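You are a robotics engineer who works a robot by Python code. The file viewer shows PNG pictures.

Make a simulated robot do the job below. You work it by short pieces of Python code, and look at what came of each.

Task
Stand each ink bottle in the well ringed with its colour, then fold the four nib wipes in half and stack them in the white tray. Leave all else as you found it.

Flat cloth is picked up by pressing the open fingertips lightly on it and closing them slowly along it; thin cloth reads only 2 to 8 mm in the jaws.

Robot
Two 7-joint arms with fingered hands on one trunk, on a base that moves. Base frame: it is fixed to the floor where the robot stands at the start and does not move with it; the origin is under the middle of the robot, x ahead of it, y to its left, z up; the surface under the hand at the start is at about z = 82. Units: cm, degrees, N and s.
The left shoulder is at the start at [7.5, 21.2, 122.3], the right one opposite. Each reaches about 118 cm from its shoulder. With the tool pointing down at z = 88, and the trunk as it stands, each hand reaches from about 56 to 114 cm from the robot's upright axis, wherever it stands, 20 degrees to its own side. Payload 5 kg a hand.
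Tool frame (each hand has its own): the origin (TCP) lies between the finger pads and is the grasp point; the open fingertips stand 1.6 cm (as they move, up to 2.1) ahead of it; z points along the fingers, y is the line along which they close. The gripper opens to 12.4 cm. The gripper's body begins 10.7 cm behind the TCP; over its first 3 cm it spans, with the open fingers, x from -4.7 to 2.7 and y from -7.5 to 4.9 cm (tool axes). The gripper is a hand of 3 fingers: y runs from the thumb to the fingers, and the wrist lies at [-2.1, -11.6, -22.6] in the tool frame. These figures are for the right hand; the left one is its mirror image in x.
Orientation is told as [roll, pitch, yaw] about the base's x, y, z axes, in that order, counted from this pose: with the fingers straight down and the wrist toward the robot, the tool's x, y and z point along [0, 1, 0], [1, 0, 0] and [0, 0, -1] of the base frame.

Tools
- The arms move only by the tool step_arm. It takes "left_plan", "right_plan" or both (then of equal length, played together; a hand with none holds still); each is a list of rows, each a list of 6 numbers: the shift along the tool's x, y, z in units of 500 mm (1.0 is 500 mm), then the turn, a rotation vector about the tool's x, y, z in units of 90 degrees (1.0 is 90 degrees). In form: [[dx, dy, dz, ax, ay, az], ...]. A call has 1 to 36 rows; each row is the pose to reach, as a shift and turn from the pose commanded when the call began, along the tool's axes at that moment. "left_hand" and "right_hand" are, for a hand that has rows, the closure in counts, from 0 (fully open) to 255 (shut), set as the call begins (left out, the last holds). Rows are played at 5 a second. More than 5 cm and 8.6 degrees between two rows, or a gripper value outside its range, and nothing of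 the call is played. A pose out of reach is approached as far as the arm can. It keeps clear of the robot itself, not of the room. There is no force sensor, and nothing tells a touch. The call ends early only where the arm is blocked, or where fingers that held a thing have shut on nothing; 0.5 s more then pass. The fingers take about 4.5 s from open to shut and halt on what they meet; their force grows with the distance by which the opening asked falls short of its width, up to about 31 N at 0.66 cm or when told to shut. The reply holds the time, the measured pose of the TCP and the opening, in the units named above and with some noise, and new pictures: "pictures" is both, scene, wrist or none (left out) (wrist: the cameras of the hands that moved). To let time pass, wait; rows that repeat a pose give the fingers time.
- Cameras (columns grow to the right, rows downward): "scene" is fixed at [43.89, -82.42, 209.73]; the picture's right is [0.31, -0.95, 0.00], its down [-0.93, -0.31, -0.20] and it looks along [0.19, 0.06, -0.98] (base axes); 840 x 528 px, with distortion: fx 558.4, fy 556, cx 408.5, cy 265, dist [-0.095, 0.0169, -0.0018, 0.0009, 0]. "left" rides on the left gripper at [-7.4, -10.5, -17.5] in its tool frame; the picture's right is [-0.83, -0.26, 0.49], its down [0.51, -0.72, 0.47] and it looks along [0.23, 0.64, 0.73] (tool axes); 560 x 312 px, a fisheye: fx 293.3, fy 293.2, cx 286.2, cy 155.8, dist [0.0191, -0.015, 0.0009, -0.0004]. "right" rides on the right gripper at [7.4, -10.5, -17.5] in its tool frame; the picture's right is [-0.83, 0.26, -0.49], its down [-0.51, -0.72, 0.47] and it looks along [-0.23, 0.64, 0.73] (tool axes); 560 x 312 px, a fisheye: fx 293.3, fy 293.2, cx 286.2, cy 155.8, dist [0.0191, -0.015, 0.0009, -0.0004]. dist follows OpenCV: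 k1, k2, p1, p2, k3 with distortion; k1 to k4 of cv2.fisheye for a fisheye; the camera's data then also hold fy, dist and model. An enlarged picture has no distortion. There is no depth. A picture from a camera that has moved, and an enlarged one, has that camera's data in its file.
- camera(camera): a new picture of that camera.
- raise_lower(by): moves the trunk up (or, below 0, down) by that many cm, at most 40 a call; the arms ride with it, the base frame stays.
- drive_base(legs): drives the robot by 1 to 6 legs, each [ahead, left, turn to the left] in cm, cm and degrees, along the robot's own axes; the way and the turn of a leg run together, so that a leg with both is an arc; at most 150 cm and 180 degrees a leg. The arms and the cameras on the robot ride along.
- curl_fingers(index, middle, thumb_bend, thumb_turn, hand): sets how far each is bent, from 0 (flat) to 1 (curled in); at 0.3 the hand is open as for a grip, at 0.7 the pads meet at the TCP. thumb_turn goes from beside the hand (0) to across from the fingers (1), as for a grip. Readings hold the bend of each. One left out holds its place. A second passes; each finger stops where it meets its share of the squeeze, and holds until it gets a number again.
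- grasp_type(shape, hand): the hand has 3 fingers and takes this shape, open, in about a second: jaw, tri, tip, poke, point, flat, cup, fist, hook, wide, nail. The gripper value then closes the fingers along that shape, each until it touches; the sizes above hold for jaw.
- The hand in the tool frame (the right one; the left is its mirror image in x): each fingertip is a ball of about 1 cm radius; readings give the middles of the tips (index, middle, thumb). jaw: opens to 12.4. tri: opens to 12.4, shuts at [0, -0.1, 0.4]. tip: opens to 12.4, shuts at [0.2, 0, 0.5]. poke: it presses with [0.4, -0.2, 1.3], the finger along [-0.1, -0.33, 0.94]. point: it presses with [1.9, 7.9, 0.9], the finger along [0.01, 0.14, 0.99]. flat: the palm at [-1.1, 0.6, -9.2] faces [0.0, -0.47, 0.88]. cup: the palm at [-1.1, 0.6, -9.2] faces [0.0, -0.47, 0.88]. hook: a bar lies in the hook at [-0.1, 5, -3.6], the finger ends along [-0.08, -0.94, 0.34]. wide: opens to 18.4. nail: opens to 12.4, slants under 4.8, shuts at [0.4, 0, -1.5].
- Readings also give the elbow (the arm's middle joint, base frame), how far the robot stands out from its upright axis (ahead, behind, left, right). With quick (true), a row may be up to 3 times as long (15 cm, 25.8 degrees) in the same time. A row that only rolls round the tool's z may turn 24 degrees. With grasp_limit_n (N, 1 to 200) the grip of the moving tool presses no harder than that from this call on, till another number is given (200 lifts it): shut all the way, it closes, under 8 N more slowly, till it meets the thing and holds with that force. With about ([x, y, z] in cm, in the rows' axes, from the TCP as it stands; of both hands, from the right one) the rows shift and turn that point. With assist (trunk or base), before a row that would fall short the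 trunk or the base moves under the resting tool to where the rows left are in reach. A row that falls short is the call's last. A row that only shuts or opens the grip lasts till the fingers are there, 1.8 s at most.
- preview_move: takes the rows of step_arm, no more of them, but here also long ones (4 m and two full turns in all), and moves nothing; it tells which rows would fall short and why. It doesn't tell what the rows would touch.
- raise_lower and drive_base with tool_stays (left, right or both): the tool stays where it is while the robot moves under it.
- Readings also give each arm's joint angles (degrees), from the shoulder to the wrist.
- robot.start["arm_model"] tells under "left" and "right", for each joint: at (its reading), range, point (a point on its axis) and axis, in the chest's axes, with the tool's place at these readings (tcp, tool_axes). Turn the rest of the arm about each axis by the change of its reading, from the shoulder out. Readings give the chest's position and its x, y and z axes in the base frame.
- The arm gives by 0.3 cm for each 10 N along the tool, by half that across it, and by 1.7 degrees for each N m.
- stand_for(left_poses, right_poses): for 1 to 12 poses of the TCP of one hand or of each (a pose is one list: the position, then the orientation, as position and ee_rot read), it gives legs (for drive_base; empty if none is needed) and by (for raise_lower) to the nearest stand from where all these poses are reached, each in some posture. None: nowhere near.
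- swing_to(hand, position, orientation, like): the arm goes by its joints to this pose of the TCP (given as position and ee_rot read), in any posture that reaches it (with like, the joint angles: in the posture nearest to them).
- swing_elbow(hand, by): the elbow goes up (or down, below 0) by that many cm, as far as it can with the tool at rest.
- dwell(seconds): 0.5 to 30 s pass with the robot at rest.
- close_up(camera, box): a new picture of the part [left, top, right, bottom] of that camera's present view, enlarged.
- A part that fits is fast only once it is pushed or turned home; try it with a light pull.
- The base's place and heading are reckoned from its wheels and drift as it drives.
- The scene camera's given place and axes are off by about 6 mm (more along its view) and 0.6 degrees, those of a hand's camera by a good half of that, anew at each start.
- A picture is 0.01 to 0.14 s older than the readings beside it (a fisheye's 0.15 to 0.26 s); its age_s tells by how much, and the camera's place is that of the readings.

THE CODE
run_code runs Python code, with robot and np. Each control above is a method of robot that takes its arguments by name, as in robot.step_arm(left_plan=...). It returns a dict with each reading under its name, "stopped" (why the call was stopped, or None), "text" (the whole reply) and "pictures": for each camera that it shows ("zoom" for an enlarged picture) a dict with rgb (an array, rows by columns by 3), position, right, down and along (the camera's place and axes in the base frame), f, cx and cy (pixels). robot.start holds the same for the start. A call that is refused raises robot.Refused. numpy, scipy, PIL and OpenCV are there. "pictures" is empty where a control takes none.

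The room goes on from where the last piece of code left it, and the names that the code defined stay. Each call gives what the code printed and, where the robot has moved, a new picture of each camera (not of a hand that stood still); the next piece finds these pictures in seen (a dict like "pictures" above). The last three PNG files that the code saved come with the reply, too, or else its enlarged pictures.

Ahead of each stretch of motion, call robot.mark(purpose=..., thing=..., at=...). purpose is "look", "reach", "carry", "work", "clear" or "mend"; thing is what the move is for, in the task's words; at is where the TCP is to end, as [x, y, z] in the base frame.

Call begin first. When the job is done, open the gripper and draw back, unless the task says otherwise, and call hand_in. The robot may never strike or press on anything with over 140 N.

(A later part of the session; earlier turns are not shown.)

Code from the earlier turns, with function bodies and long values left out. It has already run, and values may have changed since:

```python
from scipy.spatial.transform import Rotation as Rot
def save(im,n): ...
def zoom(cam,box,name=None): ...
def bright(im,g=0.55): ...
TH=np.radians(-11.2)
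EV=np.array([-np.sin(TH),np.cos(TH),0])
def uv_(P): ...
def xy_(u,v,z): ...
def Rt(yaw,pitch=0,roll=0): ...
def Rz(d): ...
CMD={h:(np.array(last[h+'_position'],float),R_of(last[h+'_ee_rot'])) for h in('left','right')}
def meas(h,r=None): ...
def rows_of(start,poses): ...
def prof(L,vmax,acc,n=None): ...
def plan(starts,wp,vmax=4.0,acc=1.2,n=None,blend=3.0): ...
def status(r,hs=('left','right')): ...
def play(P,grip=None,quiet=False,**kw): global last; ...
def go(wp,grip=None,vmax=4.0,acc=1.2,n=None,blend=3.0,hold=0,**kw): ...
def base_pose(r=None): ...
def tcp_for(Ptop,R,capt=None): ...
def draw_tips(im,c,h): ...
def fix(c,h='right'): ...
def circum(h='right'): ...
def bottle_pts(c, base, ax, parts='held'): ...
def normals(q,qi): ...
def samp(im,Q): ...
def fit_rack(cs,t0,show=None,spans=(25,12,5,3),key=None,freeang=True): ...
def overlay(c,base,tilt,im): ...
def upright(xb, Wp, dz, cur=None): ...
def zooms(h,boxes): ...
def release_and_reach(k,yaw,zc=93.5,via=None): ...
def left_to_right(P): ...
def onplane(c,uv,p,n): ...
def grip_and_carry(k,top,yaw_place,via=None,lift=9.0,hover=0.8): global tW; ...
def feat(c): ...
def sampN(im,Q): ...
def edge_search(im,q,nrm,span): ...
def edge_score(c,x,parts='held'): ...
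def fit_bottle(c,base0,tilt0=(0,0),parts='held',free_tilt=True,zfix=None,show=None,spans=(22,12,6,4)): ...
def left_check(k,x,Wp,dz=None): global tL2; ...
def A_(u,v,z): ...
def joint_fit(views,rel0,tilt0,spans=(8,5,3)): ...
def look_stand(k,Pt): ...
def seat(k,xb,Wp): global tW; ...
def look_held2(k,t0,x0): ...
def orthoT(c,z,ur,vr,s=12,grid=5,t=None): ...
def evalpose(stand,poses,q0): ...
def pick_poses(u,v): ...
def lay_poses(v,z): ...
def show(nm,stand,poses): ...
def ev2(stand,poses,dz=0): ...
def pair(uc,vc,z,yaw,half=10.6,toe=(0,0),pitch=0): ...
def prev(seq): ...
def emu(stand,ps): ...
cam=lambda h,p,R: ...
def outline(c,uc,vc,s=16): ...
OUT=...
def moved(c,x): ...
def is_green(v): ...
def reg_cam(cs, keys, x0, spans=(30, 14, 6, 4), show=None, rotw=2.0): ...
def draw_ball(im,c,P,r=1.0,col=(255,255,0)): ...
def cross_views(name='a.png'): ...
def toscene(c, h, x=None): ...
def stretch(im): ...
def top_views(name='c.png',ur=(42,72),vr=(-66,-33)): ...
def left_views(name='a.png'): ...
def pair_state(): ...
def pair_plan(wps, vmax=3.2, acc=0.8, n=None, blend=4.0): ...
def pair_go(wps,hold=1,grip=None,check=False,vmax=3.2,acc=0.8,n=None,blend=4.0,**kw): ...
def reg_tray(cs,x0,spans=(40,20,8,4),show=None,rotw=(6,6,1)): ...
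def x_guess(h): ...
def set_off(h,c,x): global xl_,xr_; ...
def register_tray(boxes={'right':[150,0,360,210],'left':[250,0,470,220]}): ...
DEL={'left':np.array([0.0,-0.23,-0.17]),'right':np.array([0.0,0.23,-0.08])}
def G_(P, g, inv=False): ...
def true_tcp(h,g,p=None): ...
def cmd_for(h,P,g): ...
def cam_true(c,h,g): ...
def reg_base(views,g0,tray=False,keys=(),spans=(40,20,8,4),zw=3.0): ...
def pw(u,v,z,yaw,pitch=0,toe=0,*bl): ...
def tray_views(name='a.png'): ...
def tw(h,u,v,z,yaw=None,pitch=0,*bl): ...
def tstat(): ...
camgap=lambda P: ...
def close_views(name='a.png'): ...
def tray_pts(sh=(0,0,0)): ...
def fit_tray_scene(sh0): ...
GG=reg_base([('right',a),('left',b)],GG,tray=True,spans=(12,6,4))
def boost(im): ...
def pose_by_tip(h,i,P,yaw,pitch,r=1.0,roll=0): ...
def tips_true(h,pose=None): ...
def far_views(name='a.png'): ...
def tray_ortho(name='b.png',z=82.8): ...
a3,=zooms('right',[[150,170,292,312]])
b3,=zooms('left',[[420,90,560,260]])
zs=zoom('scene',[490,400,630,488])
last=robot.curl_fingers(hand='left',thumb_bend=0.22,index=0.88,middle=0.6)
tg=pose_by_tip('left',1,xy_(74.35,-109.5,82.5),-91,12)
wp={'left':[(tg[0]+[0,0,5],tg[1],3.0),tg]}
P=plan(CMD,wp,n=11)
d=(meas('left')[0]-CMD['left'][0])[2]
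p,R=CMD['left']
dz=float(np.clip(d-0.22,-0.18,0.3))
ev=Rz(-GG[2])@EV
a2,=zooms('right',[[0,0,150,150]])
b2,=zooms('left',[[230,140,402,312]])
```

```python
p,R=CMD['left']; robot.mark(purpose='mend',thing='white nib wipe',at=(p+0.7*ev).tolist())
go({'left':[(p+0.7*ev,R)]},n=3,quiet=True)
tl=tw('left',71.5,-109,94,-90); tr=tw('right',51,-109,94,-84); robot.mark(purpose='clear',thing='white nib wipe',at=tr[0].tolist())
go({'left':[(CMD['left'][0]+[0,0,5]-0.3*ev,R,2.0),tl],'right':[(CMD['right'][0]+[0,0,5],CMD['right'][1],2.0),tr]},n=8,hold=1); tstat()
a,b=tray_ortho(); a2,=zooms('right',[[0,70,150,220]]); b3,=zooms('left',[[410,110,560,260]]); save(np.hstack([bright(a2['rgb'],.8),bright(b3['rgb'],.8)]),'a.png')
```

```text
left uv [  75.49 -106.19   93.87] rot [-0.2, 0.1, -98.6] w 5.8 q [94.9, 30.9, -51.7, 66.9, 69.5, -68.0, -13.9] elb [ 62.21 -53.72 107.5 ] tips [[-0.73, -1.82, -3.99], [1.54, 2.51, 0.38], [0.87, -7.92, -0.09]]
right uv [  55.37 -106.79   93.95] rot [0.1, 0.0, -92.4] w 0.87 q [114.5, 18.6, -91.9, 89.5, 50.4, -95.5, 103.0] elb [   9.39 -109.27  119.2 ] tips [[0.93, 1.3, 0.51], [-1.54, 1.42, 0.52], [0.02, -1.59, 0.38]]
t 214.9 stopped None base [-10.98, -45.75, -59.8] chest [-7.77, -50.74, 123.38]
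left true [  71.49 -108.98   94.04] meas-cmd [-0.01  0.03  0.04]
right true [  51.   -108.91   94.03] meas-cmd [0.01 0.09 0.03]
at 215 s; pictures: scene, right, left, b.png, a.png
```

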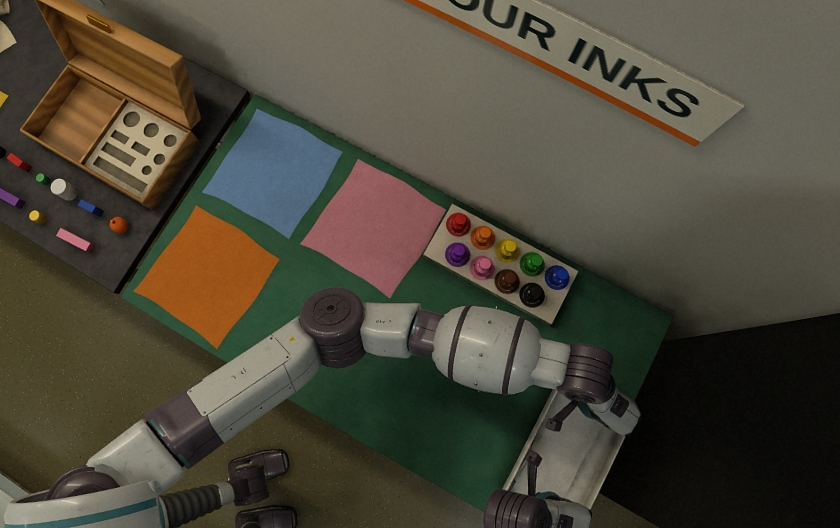

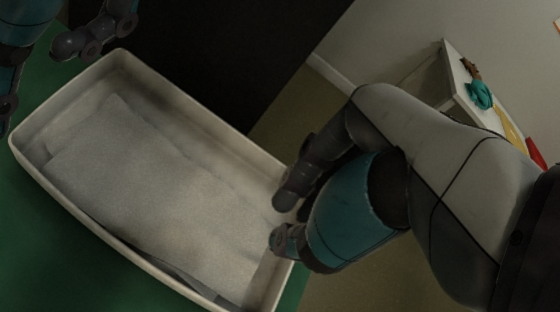

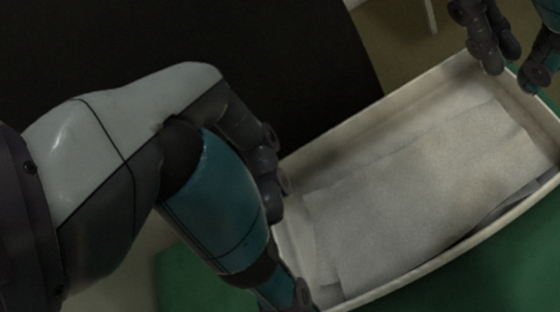

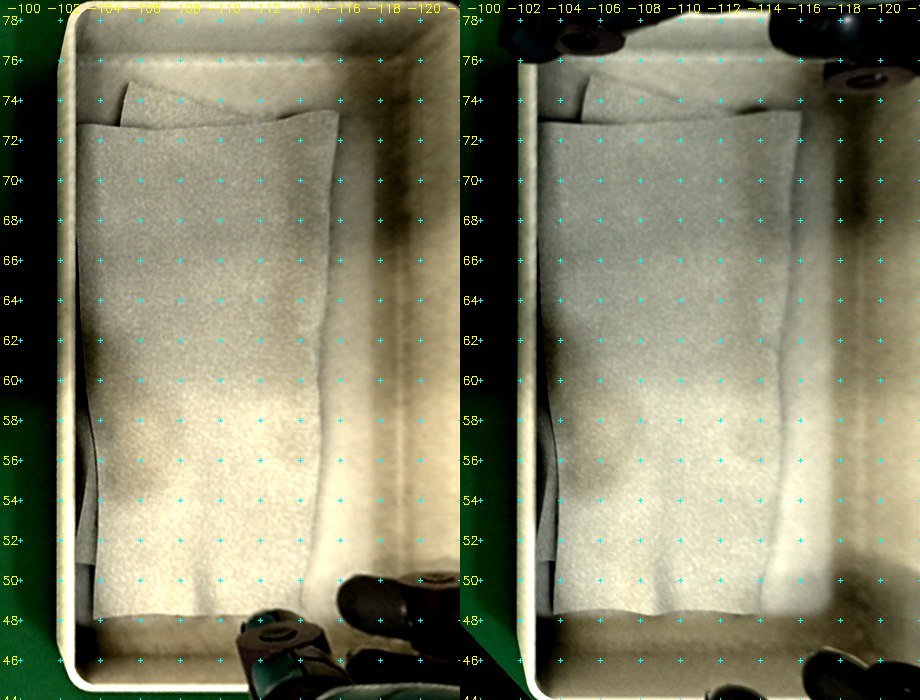

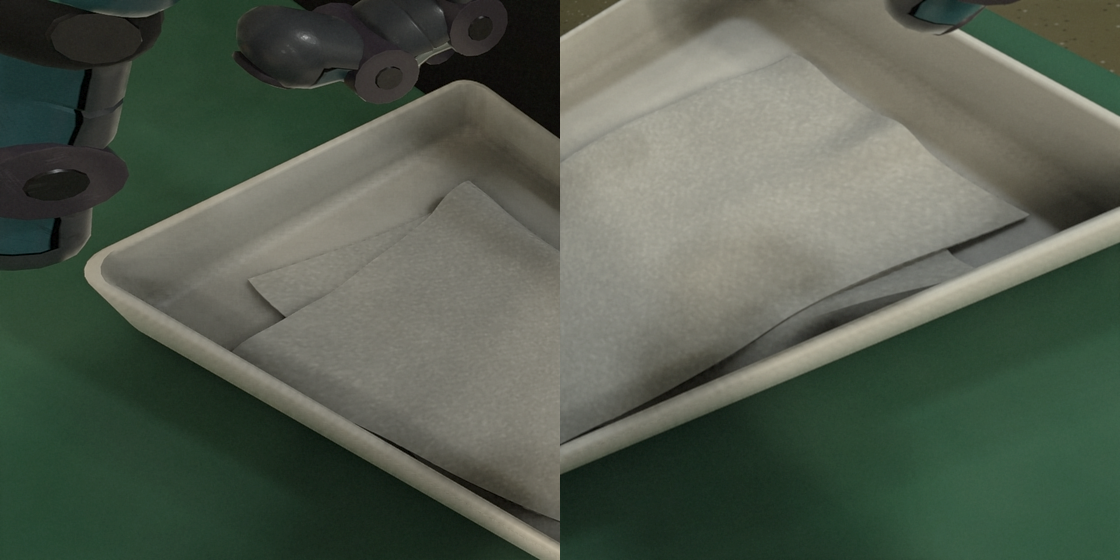

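```python
def true_base():
    b=base_pose(); return uv_(np.array([b[0]+GG[0],b[1]+GG[1],0]))[:2],b[2]+GG[2]-np.degrees(TH)
def emu_true(stand,h,P,yaw,pitch=0):
    # commanded pose now, such that after the base stands (truly) at stand the hand is truly at P
    b=base_pose(); M=Rz(b[2]-(stand[2]+np.degrees(TH))); return M@(np.array(P)-xy_(stand[0],stand[1],0))+[b[0],b[1],0]+Rz(b[2])@DEL[h],M@Rt(yaw,pitch)
def turn_to(hd):
    global last,GG
    b=base_pose(); d=(hd-true_base()[1])/1.015; last=robot.drive_base(legs=[[0,0,float(d)]]); b2=base_pose()
    for h in CMD: CMD[h]=meas(h)
    GG=np.array(GG,float); GG[2]+=0.046*(b2[2]-b[2]); status(last); print('turned',d,b2-b,'guess',true_base())
def midline(k):
    P,N,sd=OUT[k]; U=uv_(P); cf=[np.polyfit(U[sd==d,1],U[sd==d,0],4) for d in(0,1)]; cs=[np.polyfit(U[sd==d,0],U[sd==d,1],4) for d in(2,3)]
    um=lambda v:(np.polyval(cf[0],v)+np.polyval(cf[1],v))/2; u0=um(U[:,1].mean()); vl,vr=np.polyval(cs[0],u0),np.polyval(cs[1],u0); return um,vl,vr
um,vl,vr=midline('pink'); print(vl,vr,um(vl-2),um(vr+3),true_base())
PICK={'left':(um(vl-2),vl-2.0),'right':(um(vr+2.9),vr+2.9)}; PYAW=float(np.degrees(np.arctan2(-(PICK['left'][0]-PICK['right'][0]),PICK['left'][1]-PICK['right'][1]))); print(PICK,PYAW)
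st=(*true_base()[0],-12)
wp={h:[emu_true(st,h,xy_(*PICK[h],96),PYAW)] for h in CMD}
c=(wp['left'][0][0]+wp['right'][0][0])/2; d=wp['left'][0][0]-wp['right'][0][0]; c=uv_(c); d=uv_(d); yy=float(np.degrees(np.arctan2(-d[0],d[1]))); print(c,yy,pair_state())
P=pair_plan([(c[0],c[1],c[2],yy,0,-6)]); 
def blend_to(P,goal):
    # let the rigid pair path end exactly on each hand's own goal
    out={}
    for h in P:
        n=len(P[h]); f=prof(1,1e9,1e9,n) if False else np.array([(3*t*t-2*t**3) for t in np.arange(1,n+1)/n]); dp=goal[h][0]-P[h][-1][0]; dr=Rot.from_matrix(goal[h][1]@P[h][-1][1].T).as_rotvec()
        out[h]=[(p+a*dp,Rot.from_rotvec(a*dr).as_matrix()@R) for (p,R),a in zip(P[h],f)]
    return out
P=blend_to(P,{h:wp[h][0] for h in wp}); print(len(P['left']),camgap(P),robot.preview_move(**{h+'_plan':rows_of(CMD[h],P[h]) for h in P})['text'].split('\n')[0])
GWIDE=95
robot.mark(purpose='reach',thing='pink nib wipe',at=cmd_for('right',xy_(*PICK['right'],96),GG).tolist())
play(P,grip={'left':GWIDE,'right':GWIDE})
turn_to(-12)
```

```text
-35.54704767797193 -60.98642193270598 86.2907847994616 85.4011884346833 (array([ -3.18, -46.34]), np.float64(-51.316149533288))
{'left': (np.float64(86.2907847994616), np.float64(-37.54704767797193)), 'right': (np.float64(85.38905184528927), np.float64(-58.08642193270598))} -2.5138222871476734
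[  68.7  -101.27   95.88] -38.89777575461122 (array([  65.44, -106.55,   93.87]), -88.10168868812056)
13 5.420539048316667 every row is in reach
left uv [ 74.99 -93.32  95.88] rot [-0.3, 0.0, -50.3] w 7.66 q [88.4, 44.8, -52.0, 96.7, 42.2, -82.9, 48.9] elb [ 64.38 -41.8  106.5 ] tips [[-0.78, 4.93, 0.48], [1.53, 4.84, 0.5], [-0.04, -5.03, 0.27]]
right uv [  62.38 -108.98   95.98] rot [0.0, -0.1, -50.4] w 7.67 q [115.6, 20.1, -90.9, 81.7, 56.4, -66.5, 59.5] elb [   8.29 -109.77  120.29] tips [[0.94, 4.81, 0.48], [-1.48, 4.79, 0.51], [0.03, -4.83, 0.38]]
t 217.8 stopped None base [-10.98, -45.75, -59.8] chest [-7.77, -50.7, 123.44]
left uv [ 87.45 -37.63  95.91] rot [-0.2, 0.1, -13.1] w 7.66 q [88.4, 44.7, -52.0, 96.7, 42.3, -82.9, 48.7] elb [ 47.78  -2.99 106.48] tips [[-0.78, 4.93, 0.48], [1.53, 4.84, 0.5], [-0.04, -5.03, 0.27]]
right uv [ 86.86 -57.7   95.94] rot [0.0, -0.1, -13.2] w 7.68 q [115.6, 20.2, -90.9, 81.8, 56.3, -66.5, 59.7] elb [ 44.32 -91.02 120.32] tips [[0.94, 4.81, 0.48], [-1.48, 4.79, 0.51], [0.03, -4.83, 0.38]]
t 220.2 stopped None base [-10.91, -45.74, -22.4] chest [-5.39, -48.05, 123.44]
turned 38.735122692894585 [ 0.07  0.01 37.4 ] guess (array([ -3.11, -46.32]), np.float64(-12.195749533287994))
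at 220 s; pictures: scene, right, left
```

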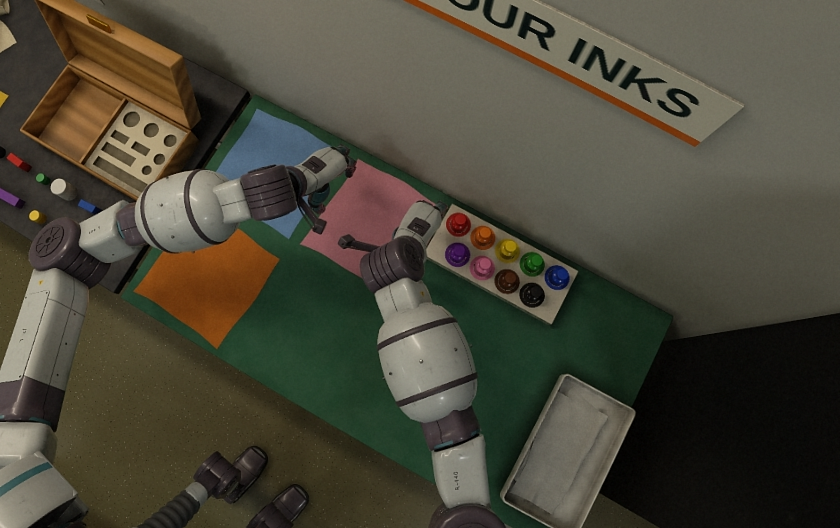

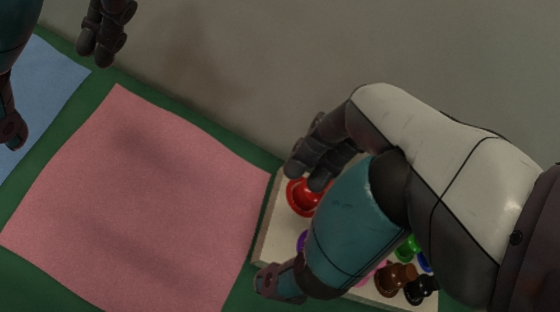

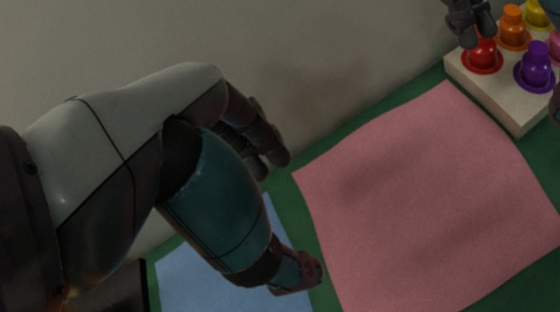

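```python
print(GG)
tstat()
```

```text
[-1.14  0.91 -1.    0.  ]
left true [ 86.36 -38.29  96.08] meas-cmd [0. 0. 0.]
right true [ 85.32 -58.79  96.02] meas-cmd [0. 0. 0.]
at 220 s; pictures: none, as the robot has not moved
```

```python
vw=[('right',zooms('right',[[0,0,312,312]])[0]),('left',zooms('left',[[248,0,560,312]])[0])]
G2=reg_base(vw,GG,keys=('pink','blue'))
print(GG,G2)
c=robot.camera(camera='scene')['pictures']['scene']; save(c['rgb'],'b.png')
```

```text
g [-1.67  0.65 -0.84  0.13] mean err 0.42 [248, 220] true L [ 85.87 -38.41  96.21] R [ 84.88 -58.91  96.15]
[-1.14  0.91 -1.    0.  ] [-1.67  0.65 -0.84  0.13]
at 220 s; pictures: a.png, b.png
```

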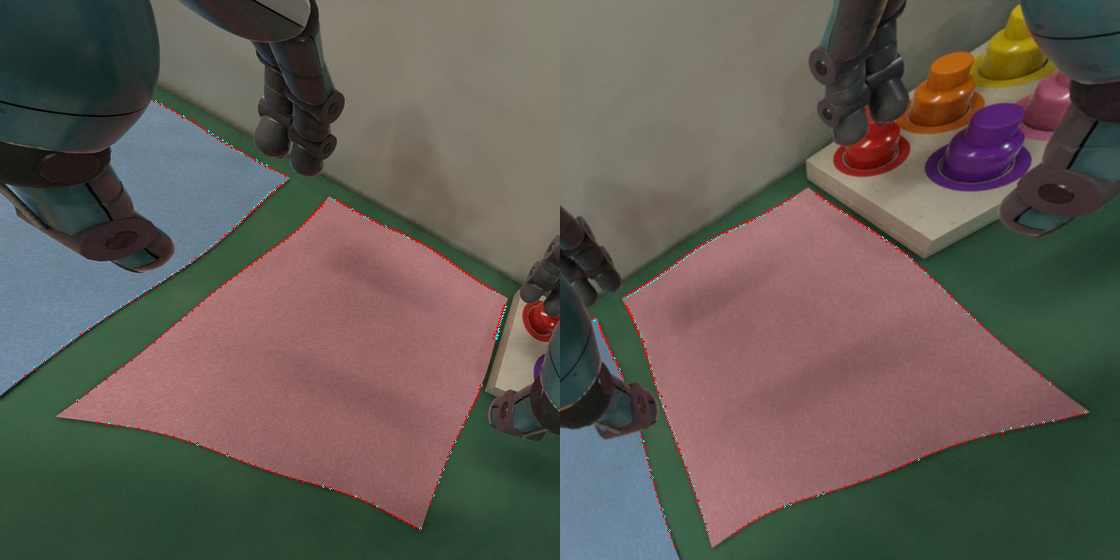

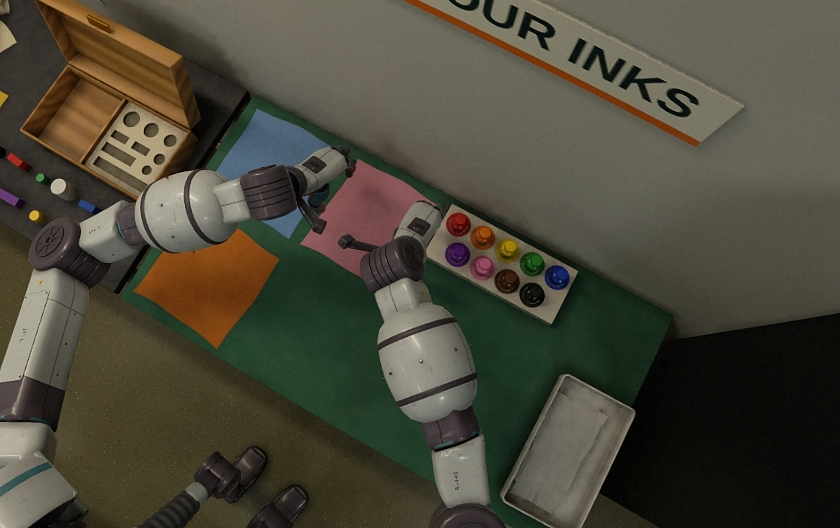

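```python
GG=G2
robot.mark(purpose='reach',thing='pink nib wipe',at=list(map(float,tw('right',*PICK['right'],83.6,PYAW)[0])))
go({h:[tw(h,*PICK[h],86.6,PYAW)] for h in ('left','right')},hold=1)
tstat()
za,zb,zc,zd=cross_views()
print(tips_true('right'))
```

```text
left uv [ 87.82 -36.68  86.29] rot [-0.2, 0.1, -13.1] w 7.66 q [81.8, 44.5, -53.3, 93.8, 37.7, -75.0, 49.4] elb [ 45.78  -2.66 102.7 ] tips [[-0.78, 4.93, 0.48], [1.53, 4.84, 0.5], [-0.04, -5.03, 0.27]]
right uv [ 87.37 -56.76  86.31] rot [0.1, -0.1, -13.1] w 7.68 q [109.6, 18.2, -93.6, 78.1, 50.7, -61.2, 62.0] elb [ 44.53 -89.45 115.31] tips [[0.94, 4.81, 0.48], [-1.48, 4.79, 0.51], [0.03, -4.83, 0.38]]
t 221.7 stopped None base [-10.91, -45.73, -22.4] chest [-5.35, -47.96, 123.43]
left true [ 86.24 -37.46  86.59] meas-cmd [-0.03  0.09 -0.01]
right true [ 85.4  -57.99  86.52] meas-cmd [ 0.03  0.1  -0.08]
[[ 90.25 -57.28  85.05]
 [ 90.12 -59.69  85.02]
 [ 80.58 -57.72  84.98]]
at 222 s; pictures: scene, right, left, a.png
```

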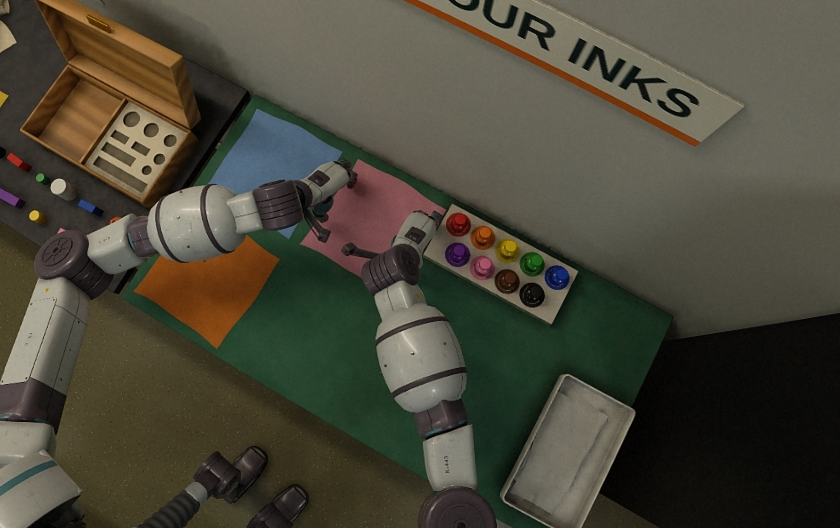

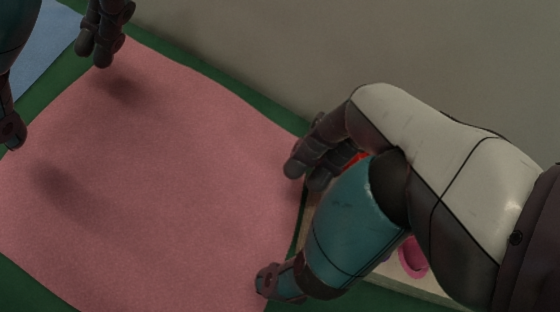

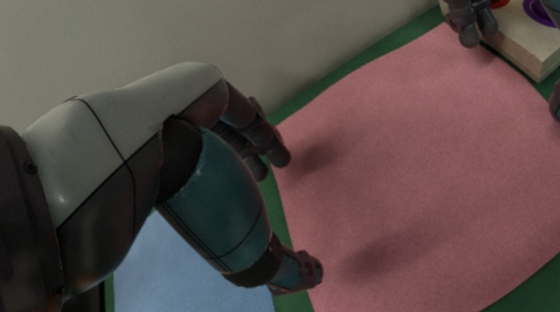

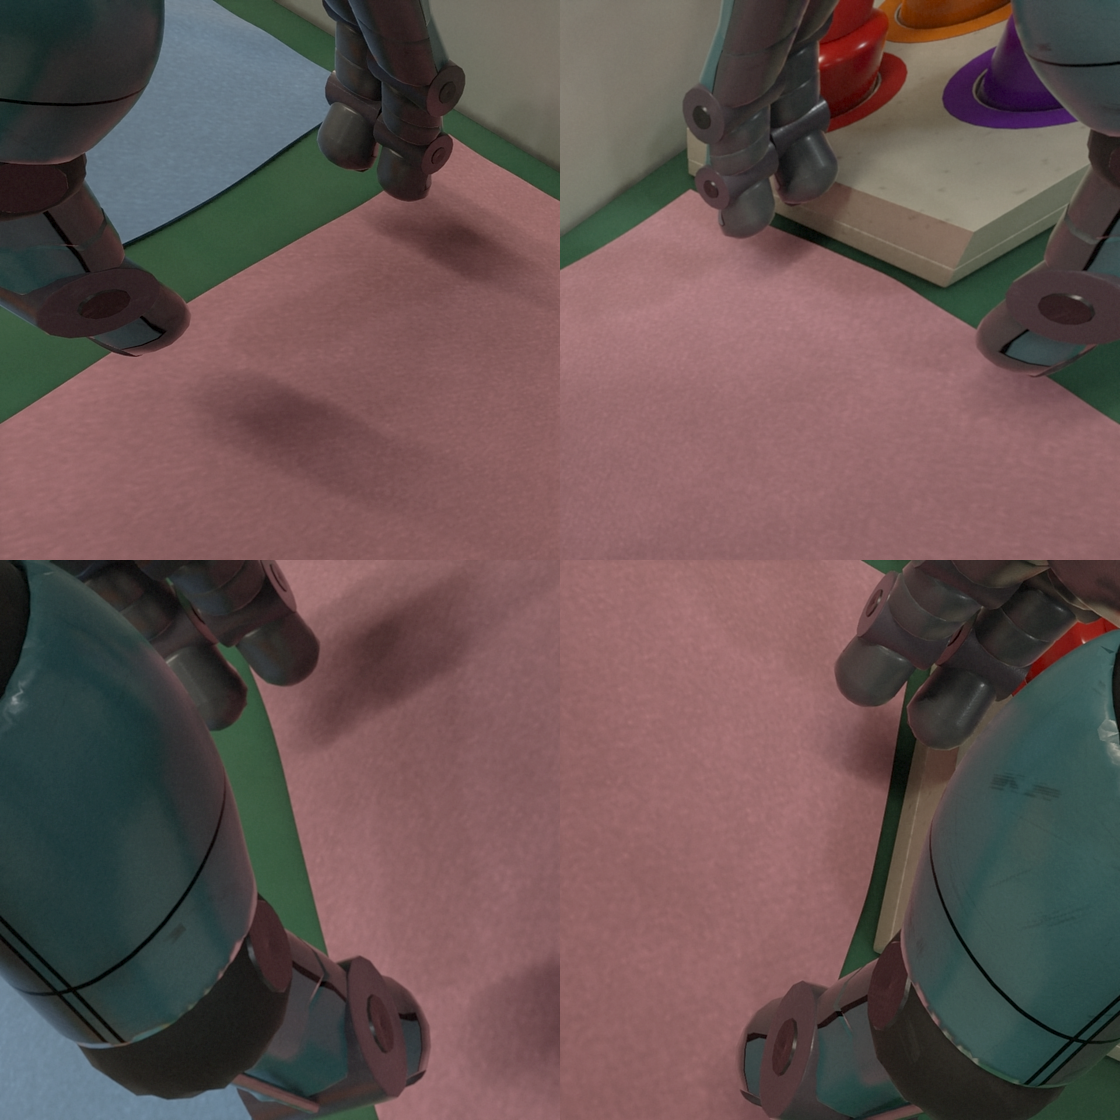

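```python
go({h:[tw(h,*PICK[h],83.6,PYAW)] for h in ('left','right')},hold=2,vmax=1.2,acc=0.5)
tstat()
za,zb,zc,zd=cross_views()
print(tips_true('right')); print(tips_true('left'))
```

```text
left uv [ 87.91 -36.65  83.6 ] rot [-0.1, -0.5, -13.1] w 7.58 q [80.3, 44.3, -54.5, 92.7, 36.0, -72.2, 50.3] elb [ 45.29  -2.75 101.9 ] tips [[-0.95, 4.72, 0.53], [1.59, 4.76, 0.47], [-0.04, -5.03, 0.27]]
right uv [ 87.34 -56.74  83.67] rot [0.0, -0.6, -13.0] w 7.84 q [107.5, 17.7, -93.9, 77.0, 48.3, -59.6, 62.7] elb [ 44.43 -89.06 113.6 ] tips [[0.94, 4.81, 0.48], [-1.48, 4.79, 0.51], [0.02, -5.04, 0.44]]
t 223.6 stopped None base [-10.91, -45.73, -22.4] chest [-5.5, -47.9, 123.52]
left true [ 86.34 -37.44  83.9 ] meas-cmd [0.07 0.1  0.3 ]
right true [ 85.38 -57.96  83.88] meas-cmd [0.01 0.13 0.28]
[[ 90.23 -57.24  82.45]
 [ 90.1  -59.66  82.42]
 [ 80.35 -57.71  82.24]]
[[ 91.01 -38.61  82.42]
 [ 91.17 -36.08  82.47]
 [ 81.31 -37.24  82.44]]
at 224 s; pictures: scene, right, left, a.png
```

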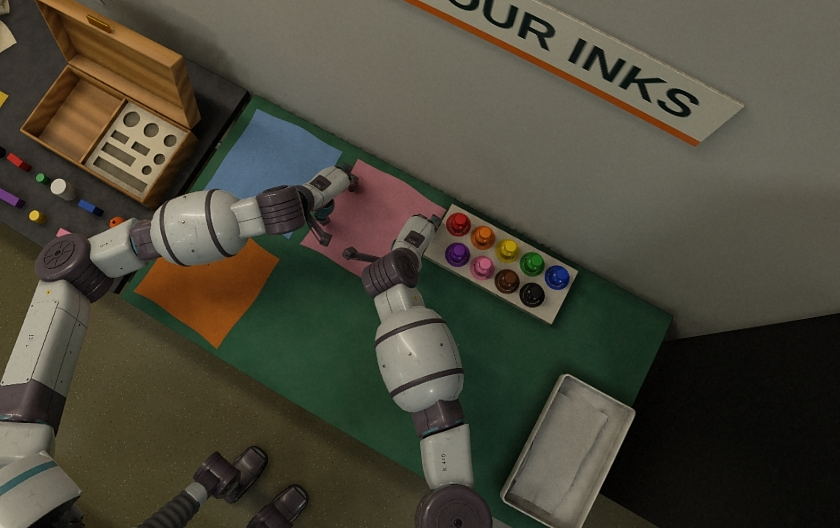

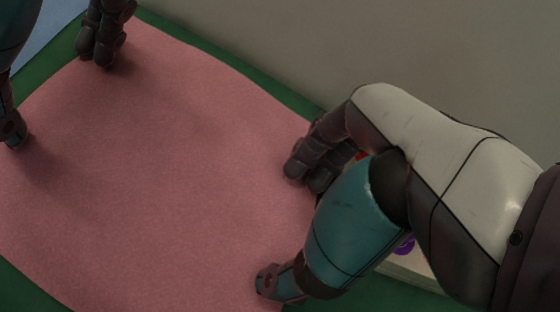

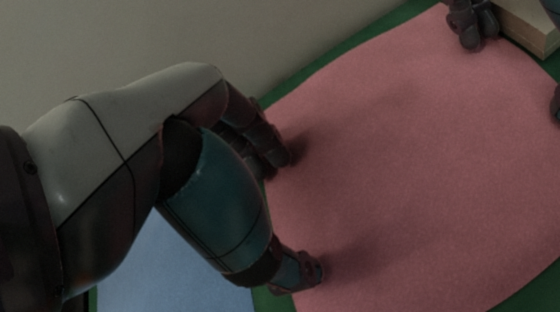

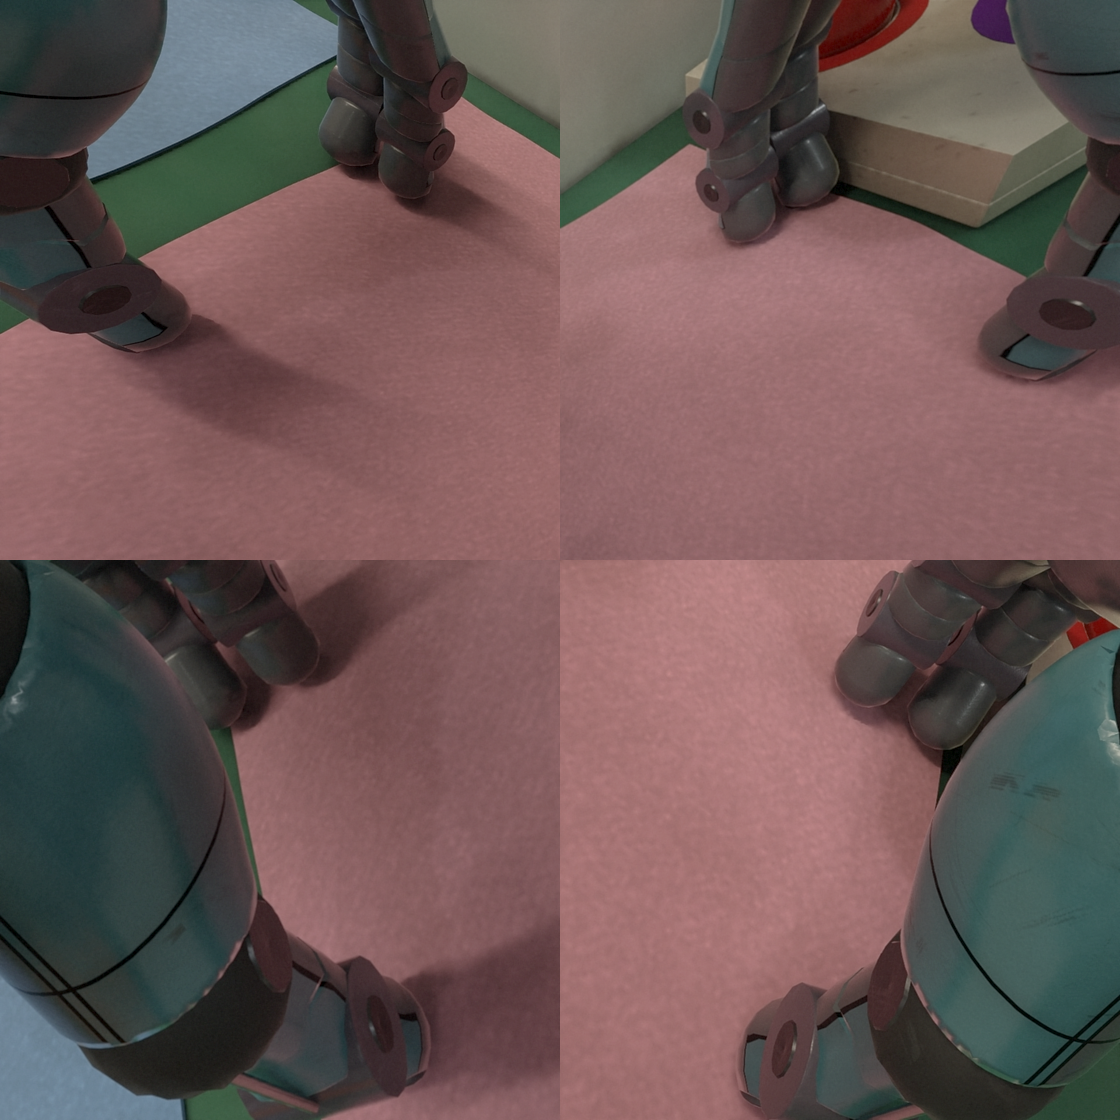

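```python
robot.mark(purpose='work',thing='pink nib wipe',at=list(map(float,CMD['right'][0])))
go({h:[tw(h,*PICK[h],83.66,PYAW)] for h in ('left','right')},grip={'left':205,'right':205},n=2,hold=14,grasp_limit_n=6)
tstat()
za,zb,zc,zd=cross_views()
print(tips_true('right')); print(tips_true('left'))
```

```text
left uv [ 87.92 -36.67  83.58] rot [-0.2, -0.2, -13.1] w 2.18 q [80.3, 44.3, -54.5, 92.6, 36.3, -72.3, 50.2] elb [ 45.29  -2.75 101.9 ] tips [[-0.83, 1.14, 0.35], [1.49, 2.76, 0.43], [-0.06, -1.72, 0.27]]
right uv [ 87.34 -56.72  83.63] rot [0.1, -0.2, -13.1] w 1.62 q [107.5, 17.7, -93.9, 76.8, 48.9, -59.7, 62.4] elb [ 44.43 -88.98 113.69] tips [[0.84, 1.43, 0.53], [-1.41, 1.49, 0.55], [-0.02, -2.24, 0.32]]
t 228.3 stopped None base [-10.91, -45.73, -22.4] chest [-5.46, -47.91, 123.51]
left true [ 86.34 -37.46  83.88] meas-cmd [0.07 0.08 0.22]
right true [ 85.37 -57.94  83.84] meas-cmd [0.01 0.15 0.18]
[[ 86.84 -57.17  82.32]
 [ 86.8  -59.42  82.3 ]
 [ 83.14 -57.85  82.36]]
[[ 87.44 -38.34  82.54]
 [ 89.17 -36.1   82.46]
 [ 84.62 -37.44  82.46]]
at 228 s; pictures: scene, right, left, a.png
```

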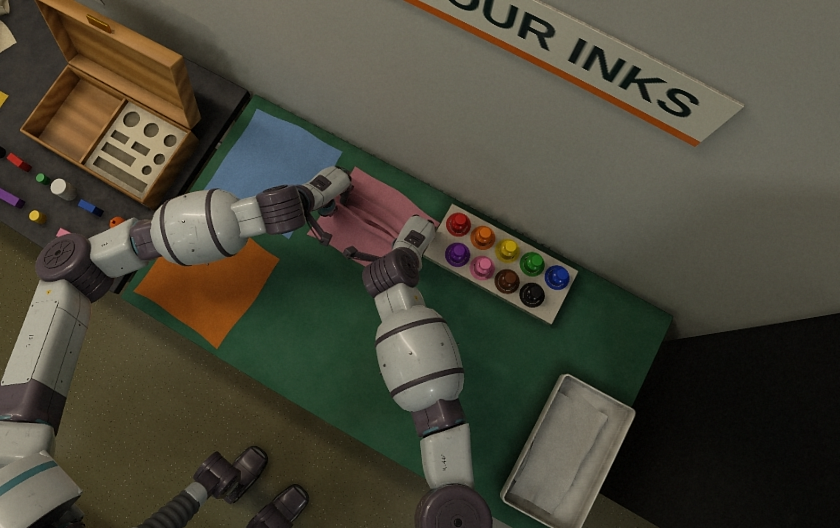

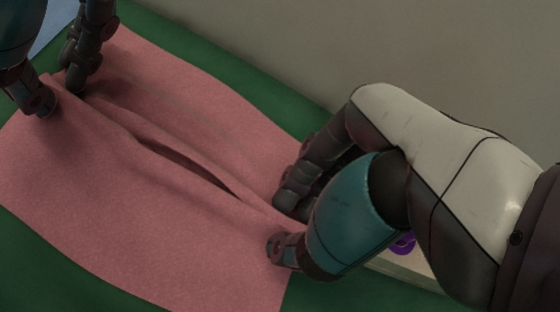

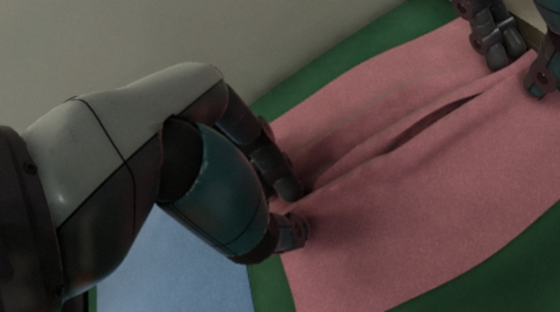

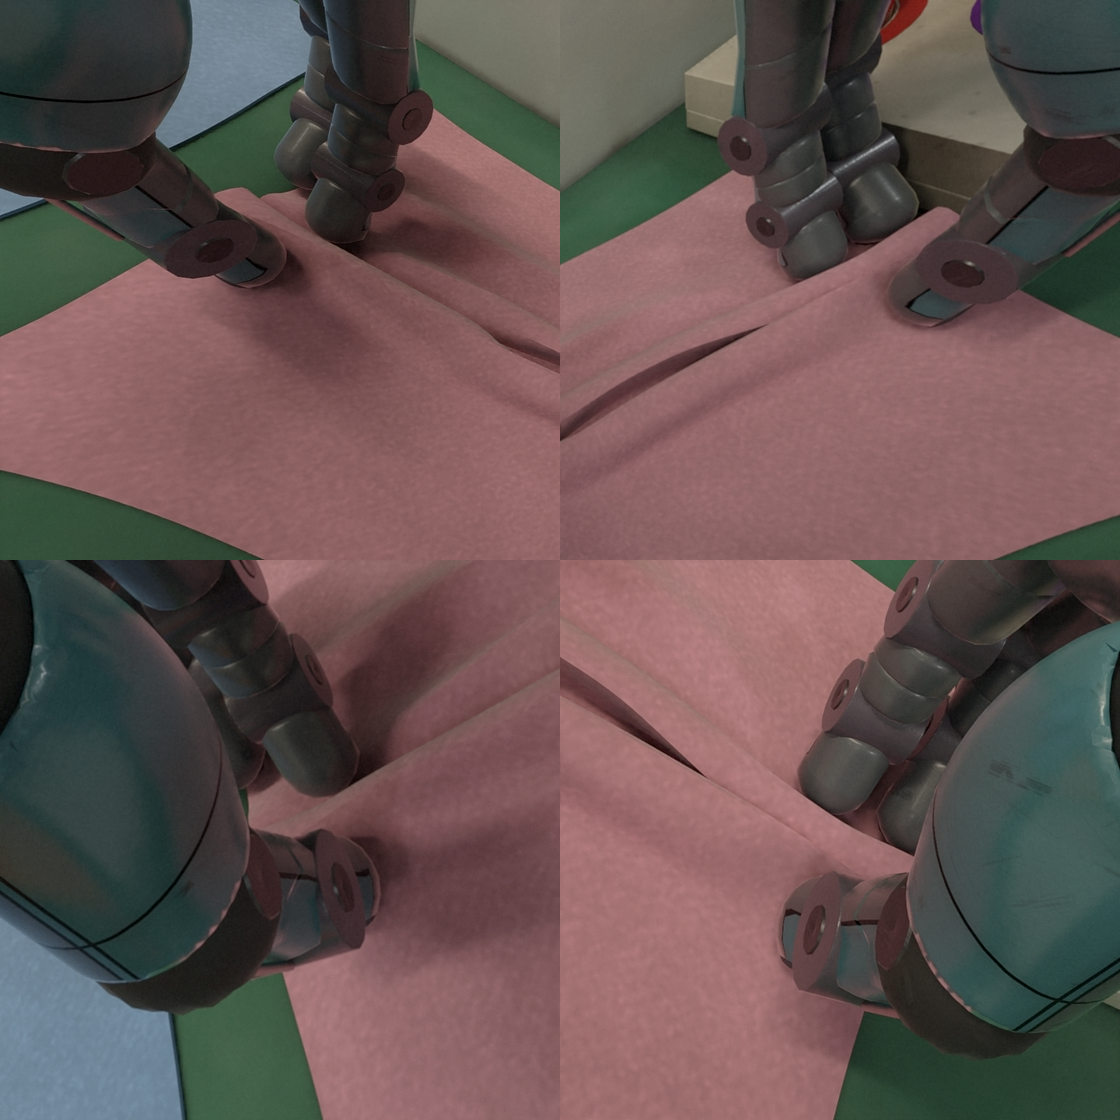

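```python
za,=zooms('right',[[20,40,130,150]]); zb,=zooms('left',[[450,15,560,125]])
zc,=zooms('left',[[230,140,340,250]]); zd,=zooms('right',[[60,60,300,300]])
save(np.vstack([np.hstack([bright(za['rgb'],.6),bright(zb['rgb'],.6)]),np.hstack([bright(zc['rgb'],.6),bright(zd['rgb'],.6)])]),'a.png')
z=zoom('scene',[290,150,450,290]); save(bright(z['rgb'],.7),'b.png')
```

```text
at 228 s; pictures: a.png, b.png
```

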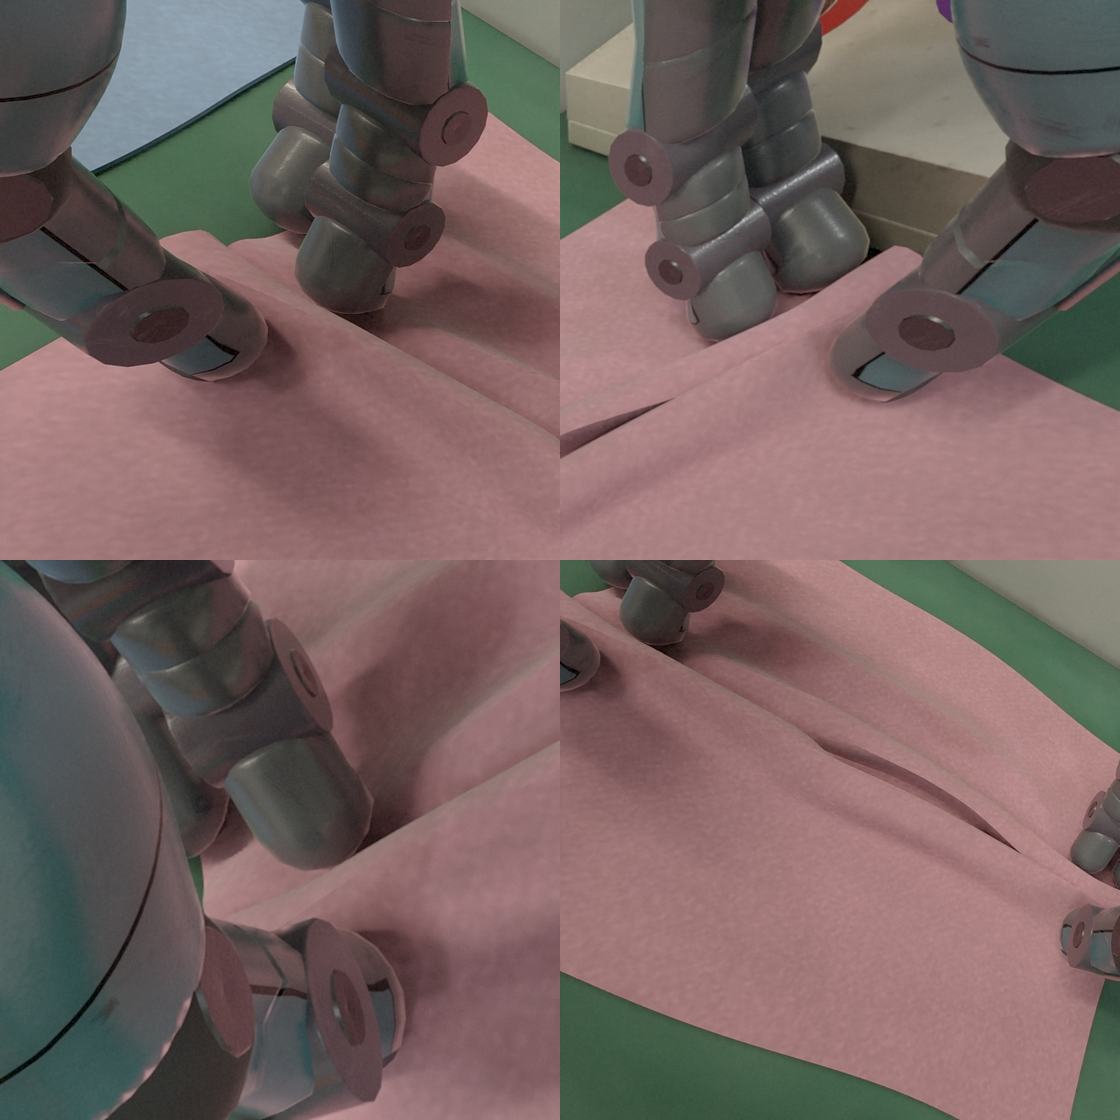

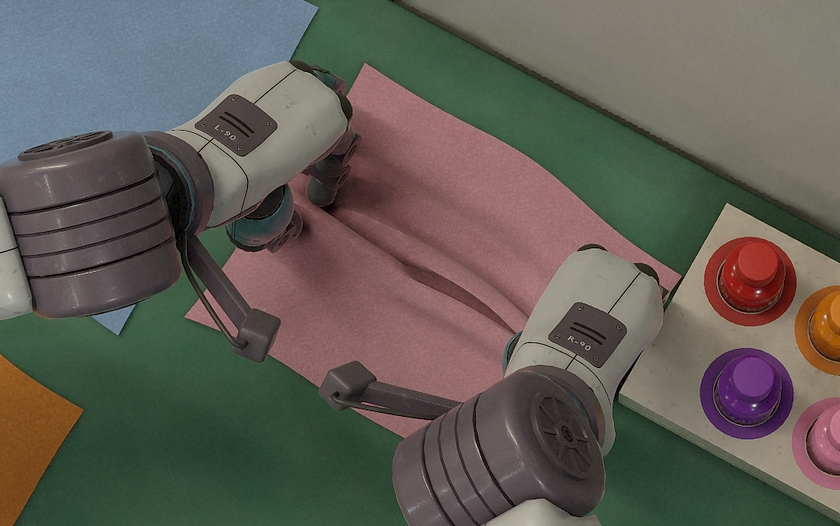

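```python
go({h:[tw(h,*PICK[h],83.62,PYAW)] for h in ('left','right')},grip={'left':255,'right':255},n=2,hold=7,grasp_limit_n=7.5)
tstat()
za,=zooms('right',[[20,40,130,150]]); zb,=zooms('left',[[450,15,560,125]])
zc,=zooms('left',[[230,140,340,250]]); zd,=zooms('right',[[230,160,340,270]])
save(np.vstack([np.hstack([bright(za['rgb'],.6),bright(zb['rgb'],.6)]),np.hstack([bright(zc['rgb'],.6),bright(zd['rgb'],.6)])]),'a.png')
z=zoom('scene',[290,150,450,290]); save(bright(orthoT(z,82.2,(70,102),(-65,-31),18),.7),'b.png')
```

```text
left uv [ 87.87 -36.68  83.55] rot [-0.3, -0.1, -13.1] w 1.5 q [80.3, 44.3, -54.5, 92.5, 36.4, -72.3, 50.2] elb [ 45.29  -2.75 101.9 ] tips [[-0.79, 0.75, 0.38], [1.48, 2.07, 0.35], [-0.15, -1.33, 0.15]]
right uv [ 87.3  -56.72  83.59] rot [0.0, -0.2, -13.0] w 0.63 q [107.5, 17.7, -93.9, 76.9, 48.8, -59.7, 62.4] elb [ 44.43 -88.98 113.69] tips [[0.8, 0.73, 0.43], [-1.44, 0.86, 0.36], [0.04, -1.41, 0.36]]
t 230.2 stopped None base [-10.91, -45.73, -22.4] chest [-5.46, -47.91, 123.52]
left true [ 86.29 -37.47  83.85] meas-cmd [0.02 0.08 0.23]
right true [ 85.33 -57.95  83.8 ] meas-cmd [-0.03  0.15  0.18]
at 230 s; pictures: scene, right, left, a.png, b.png
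```

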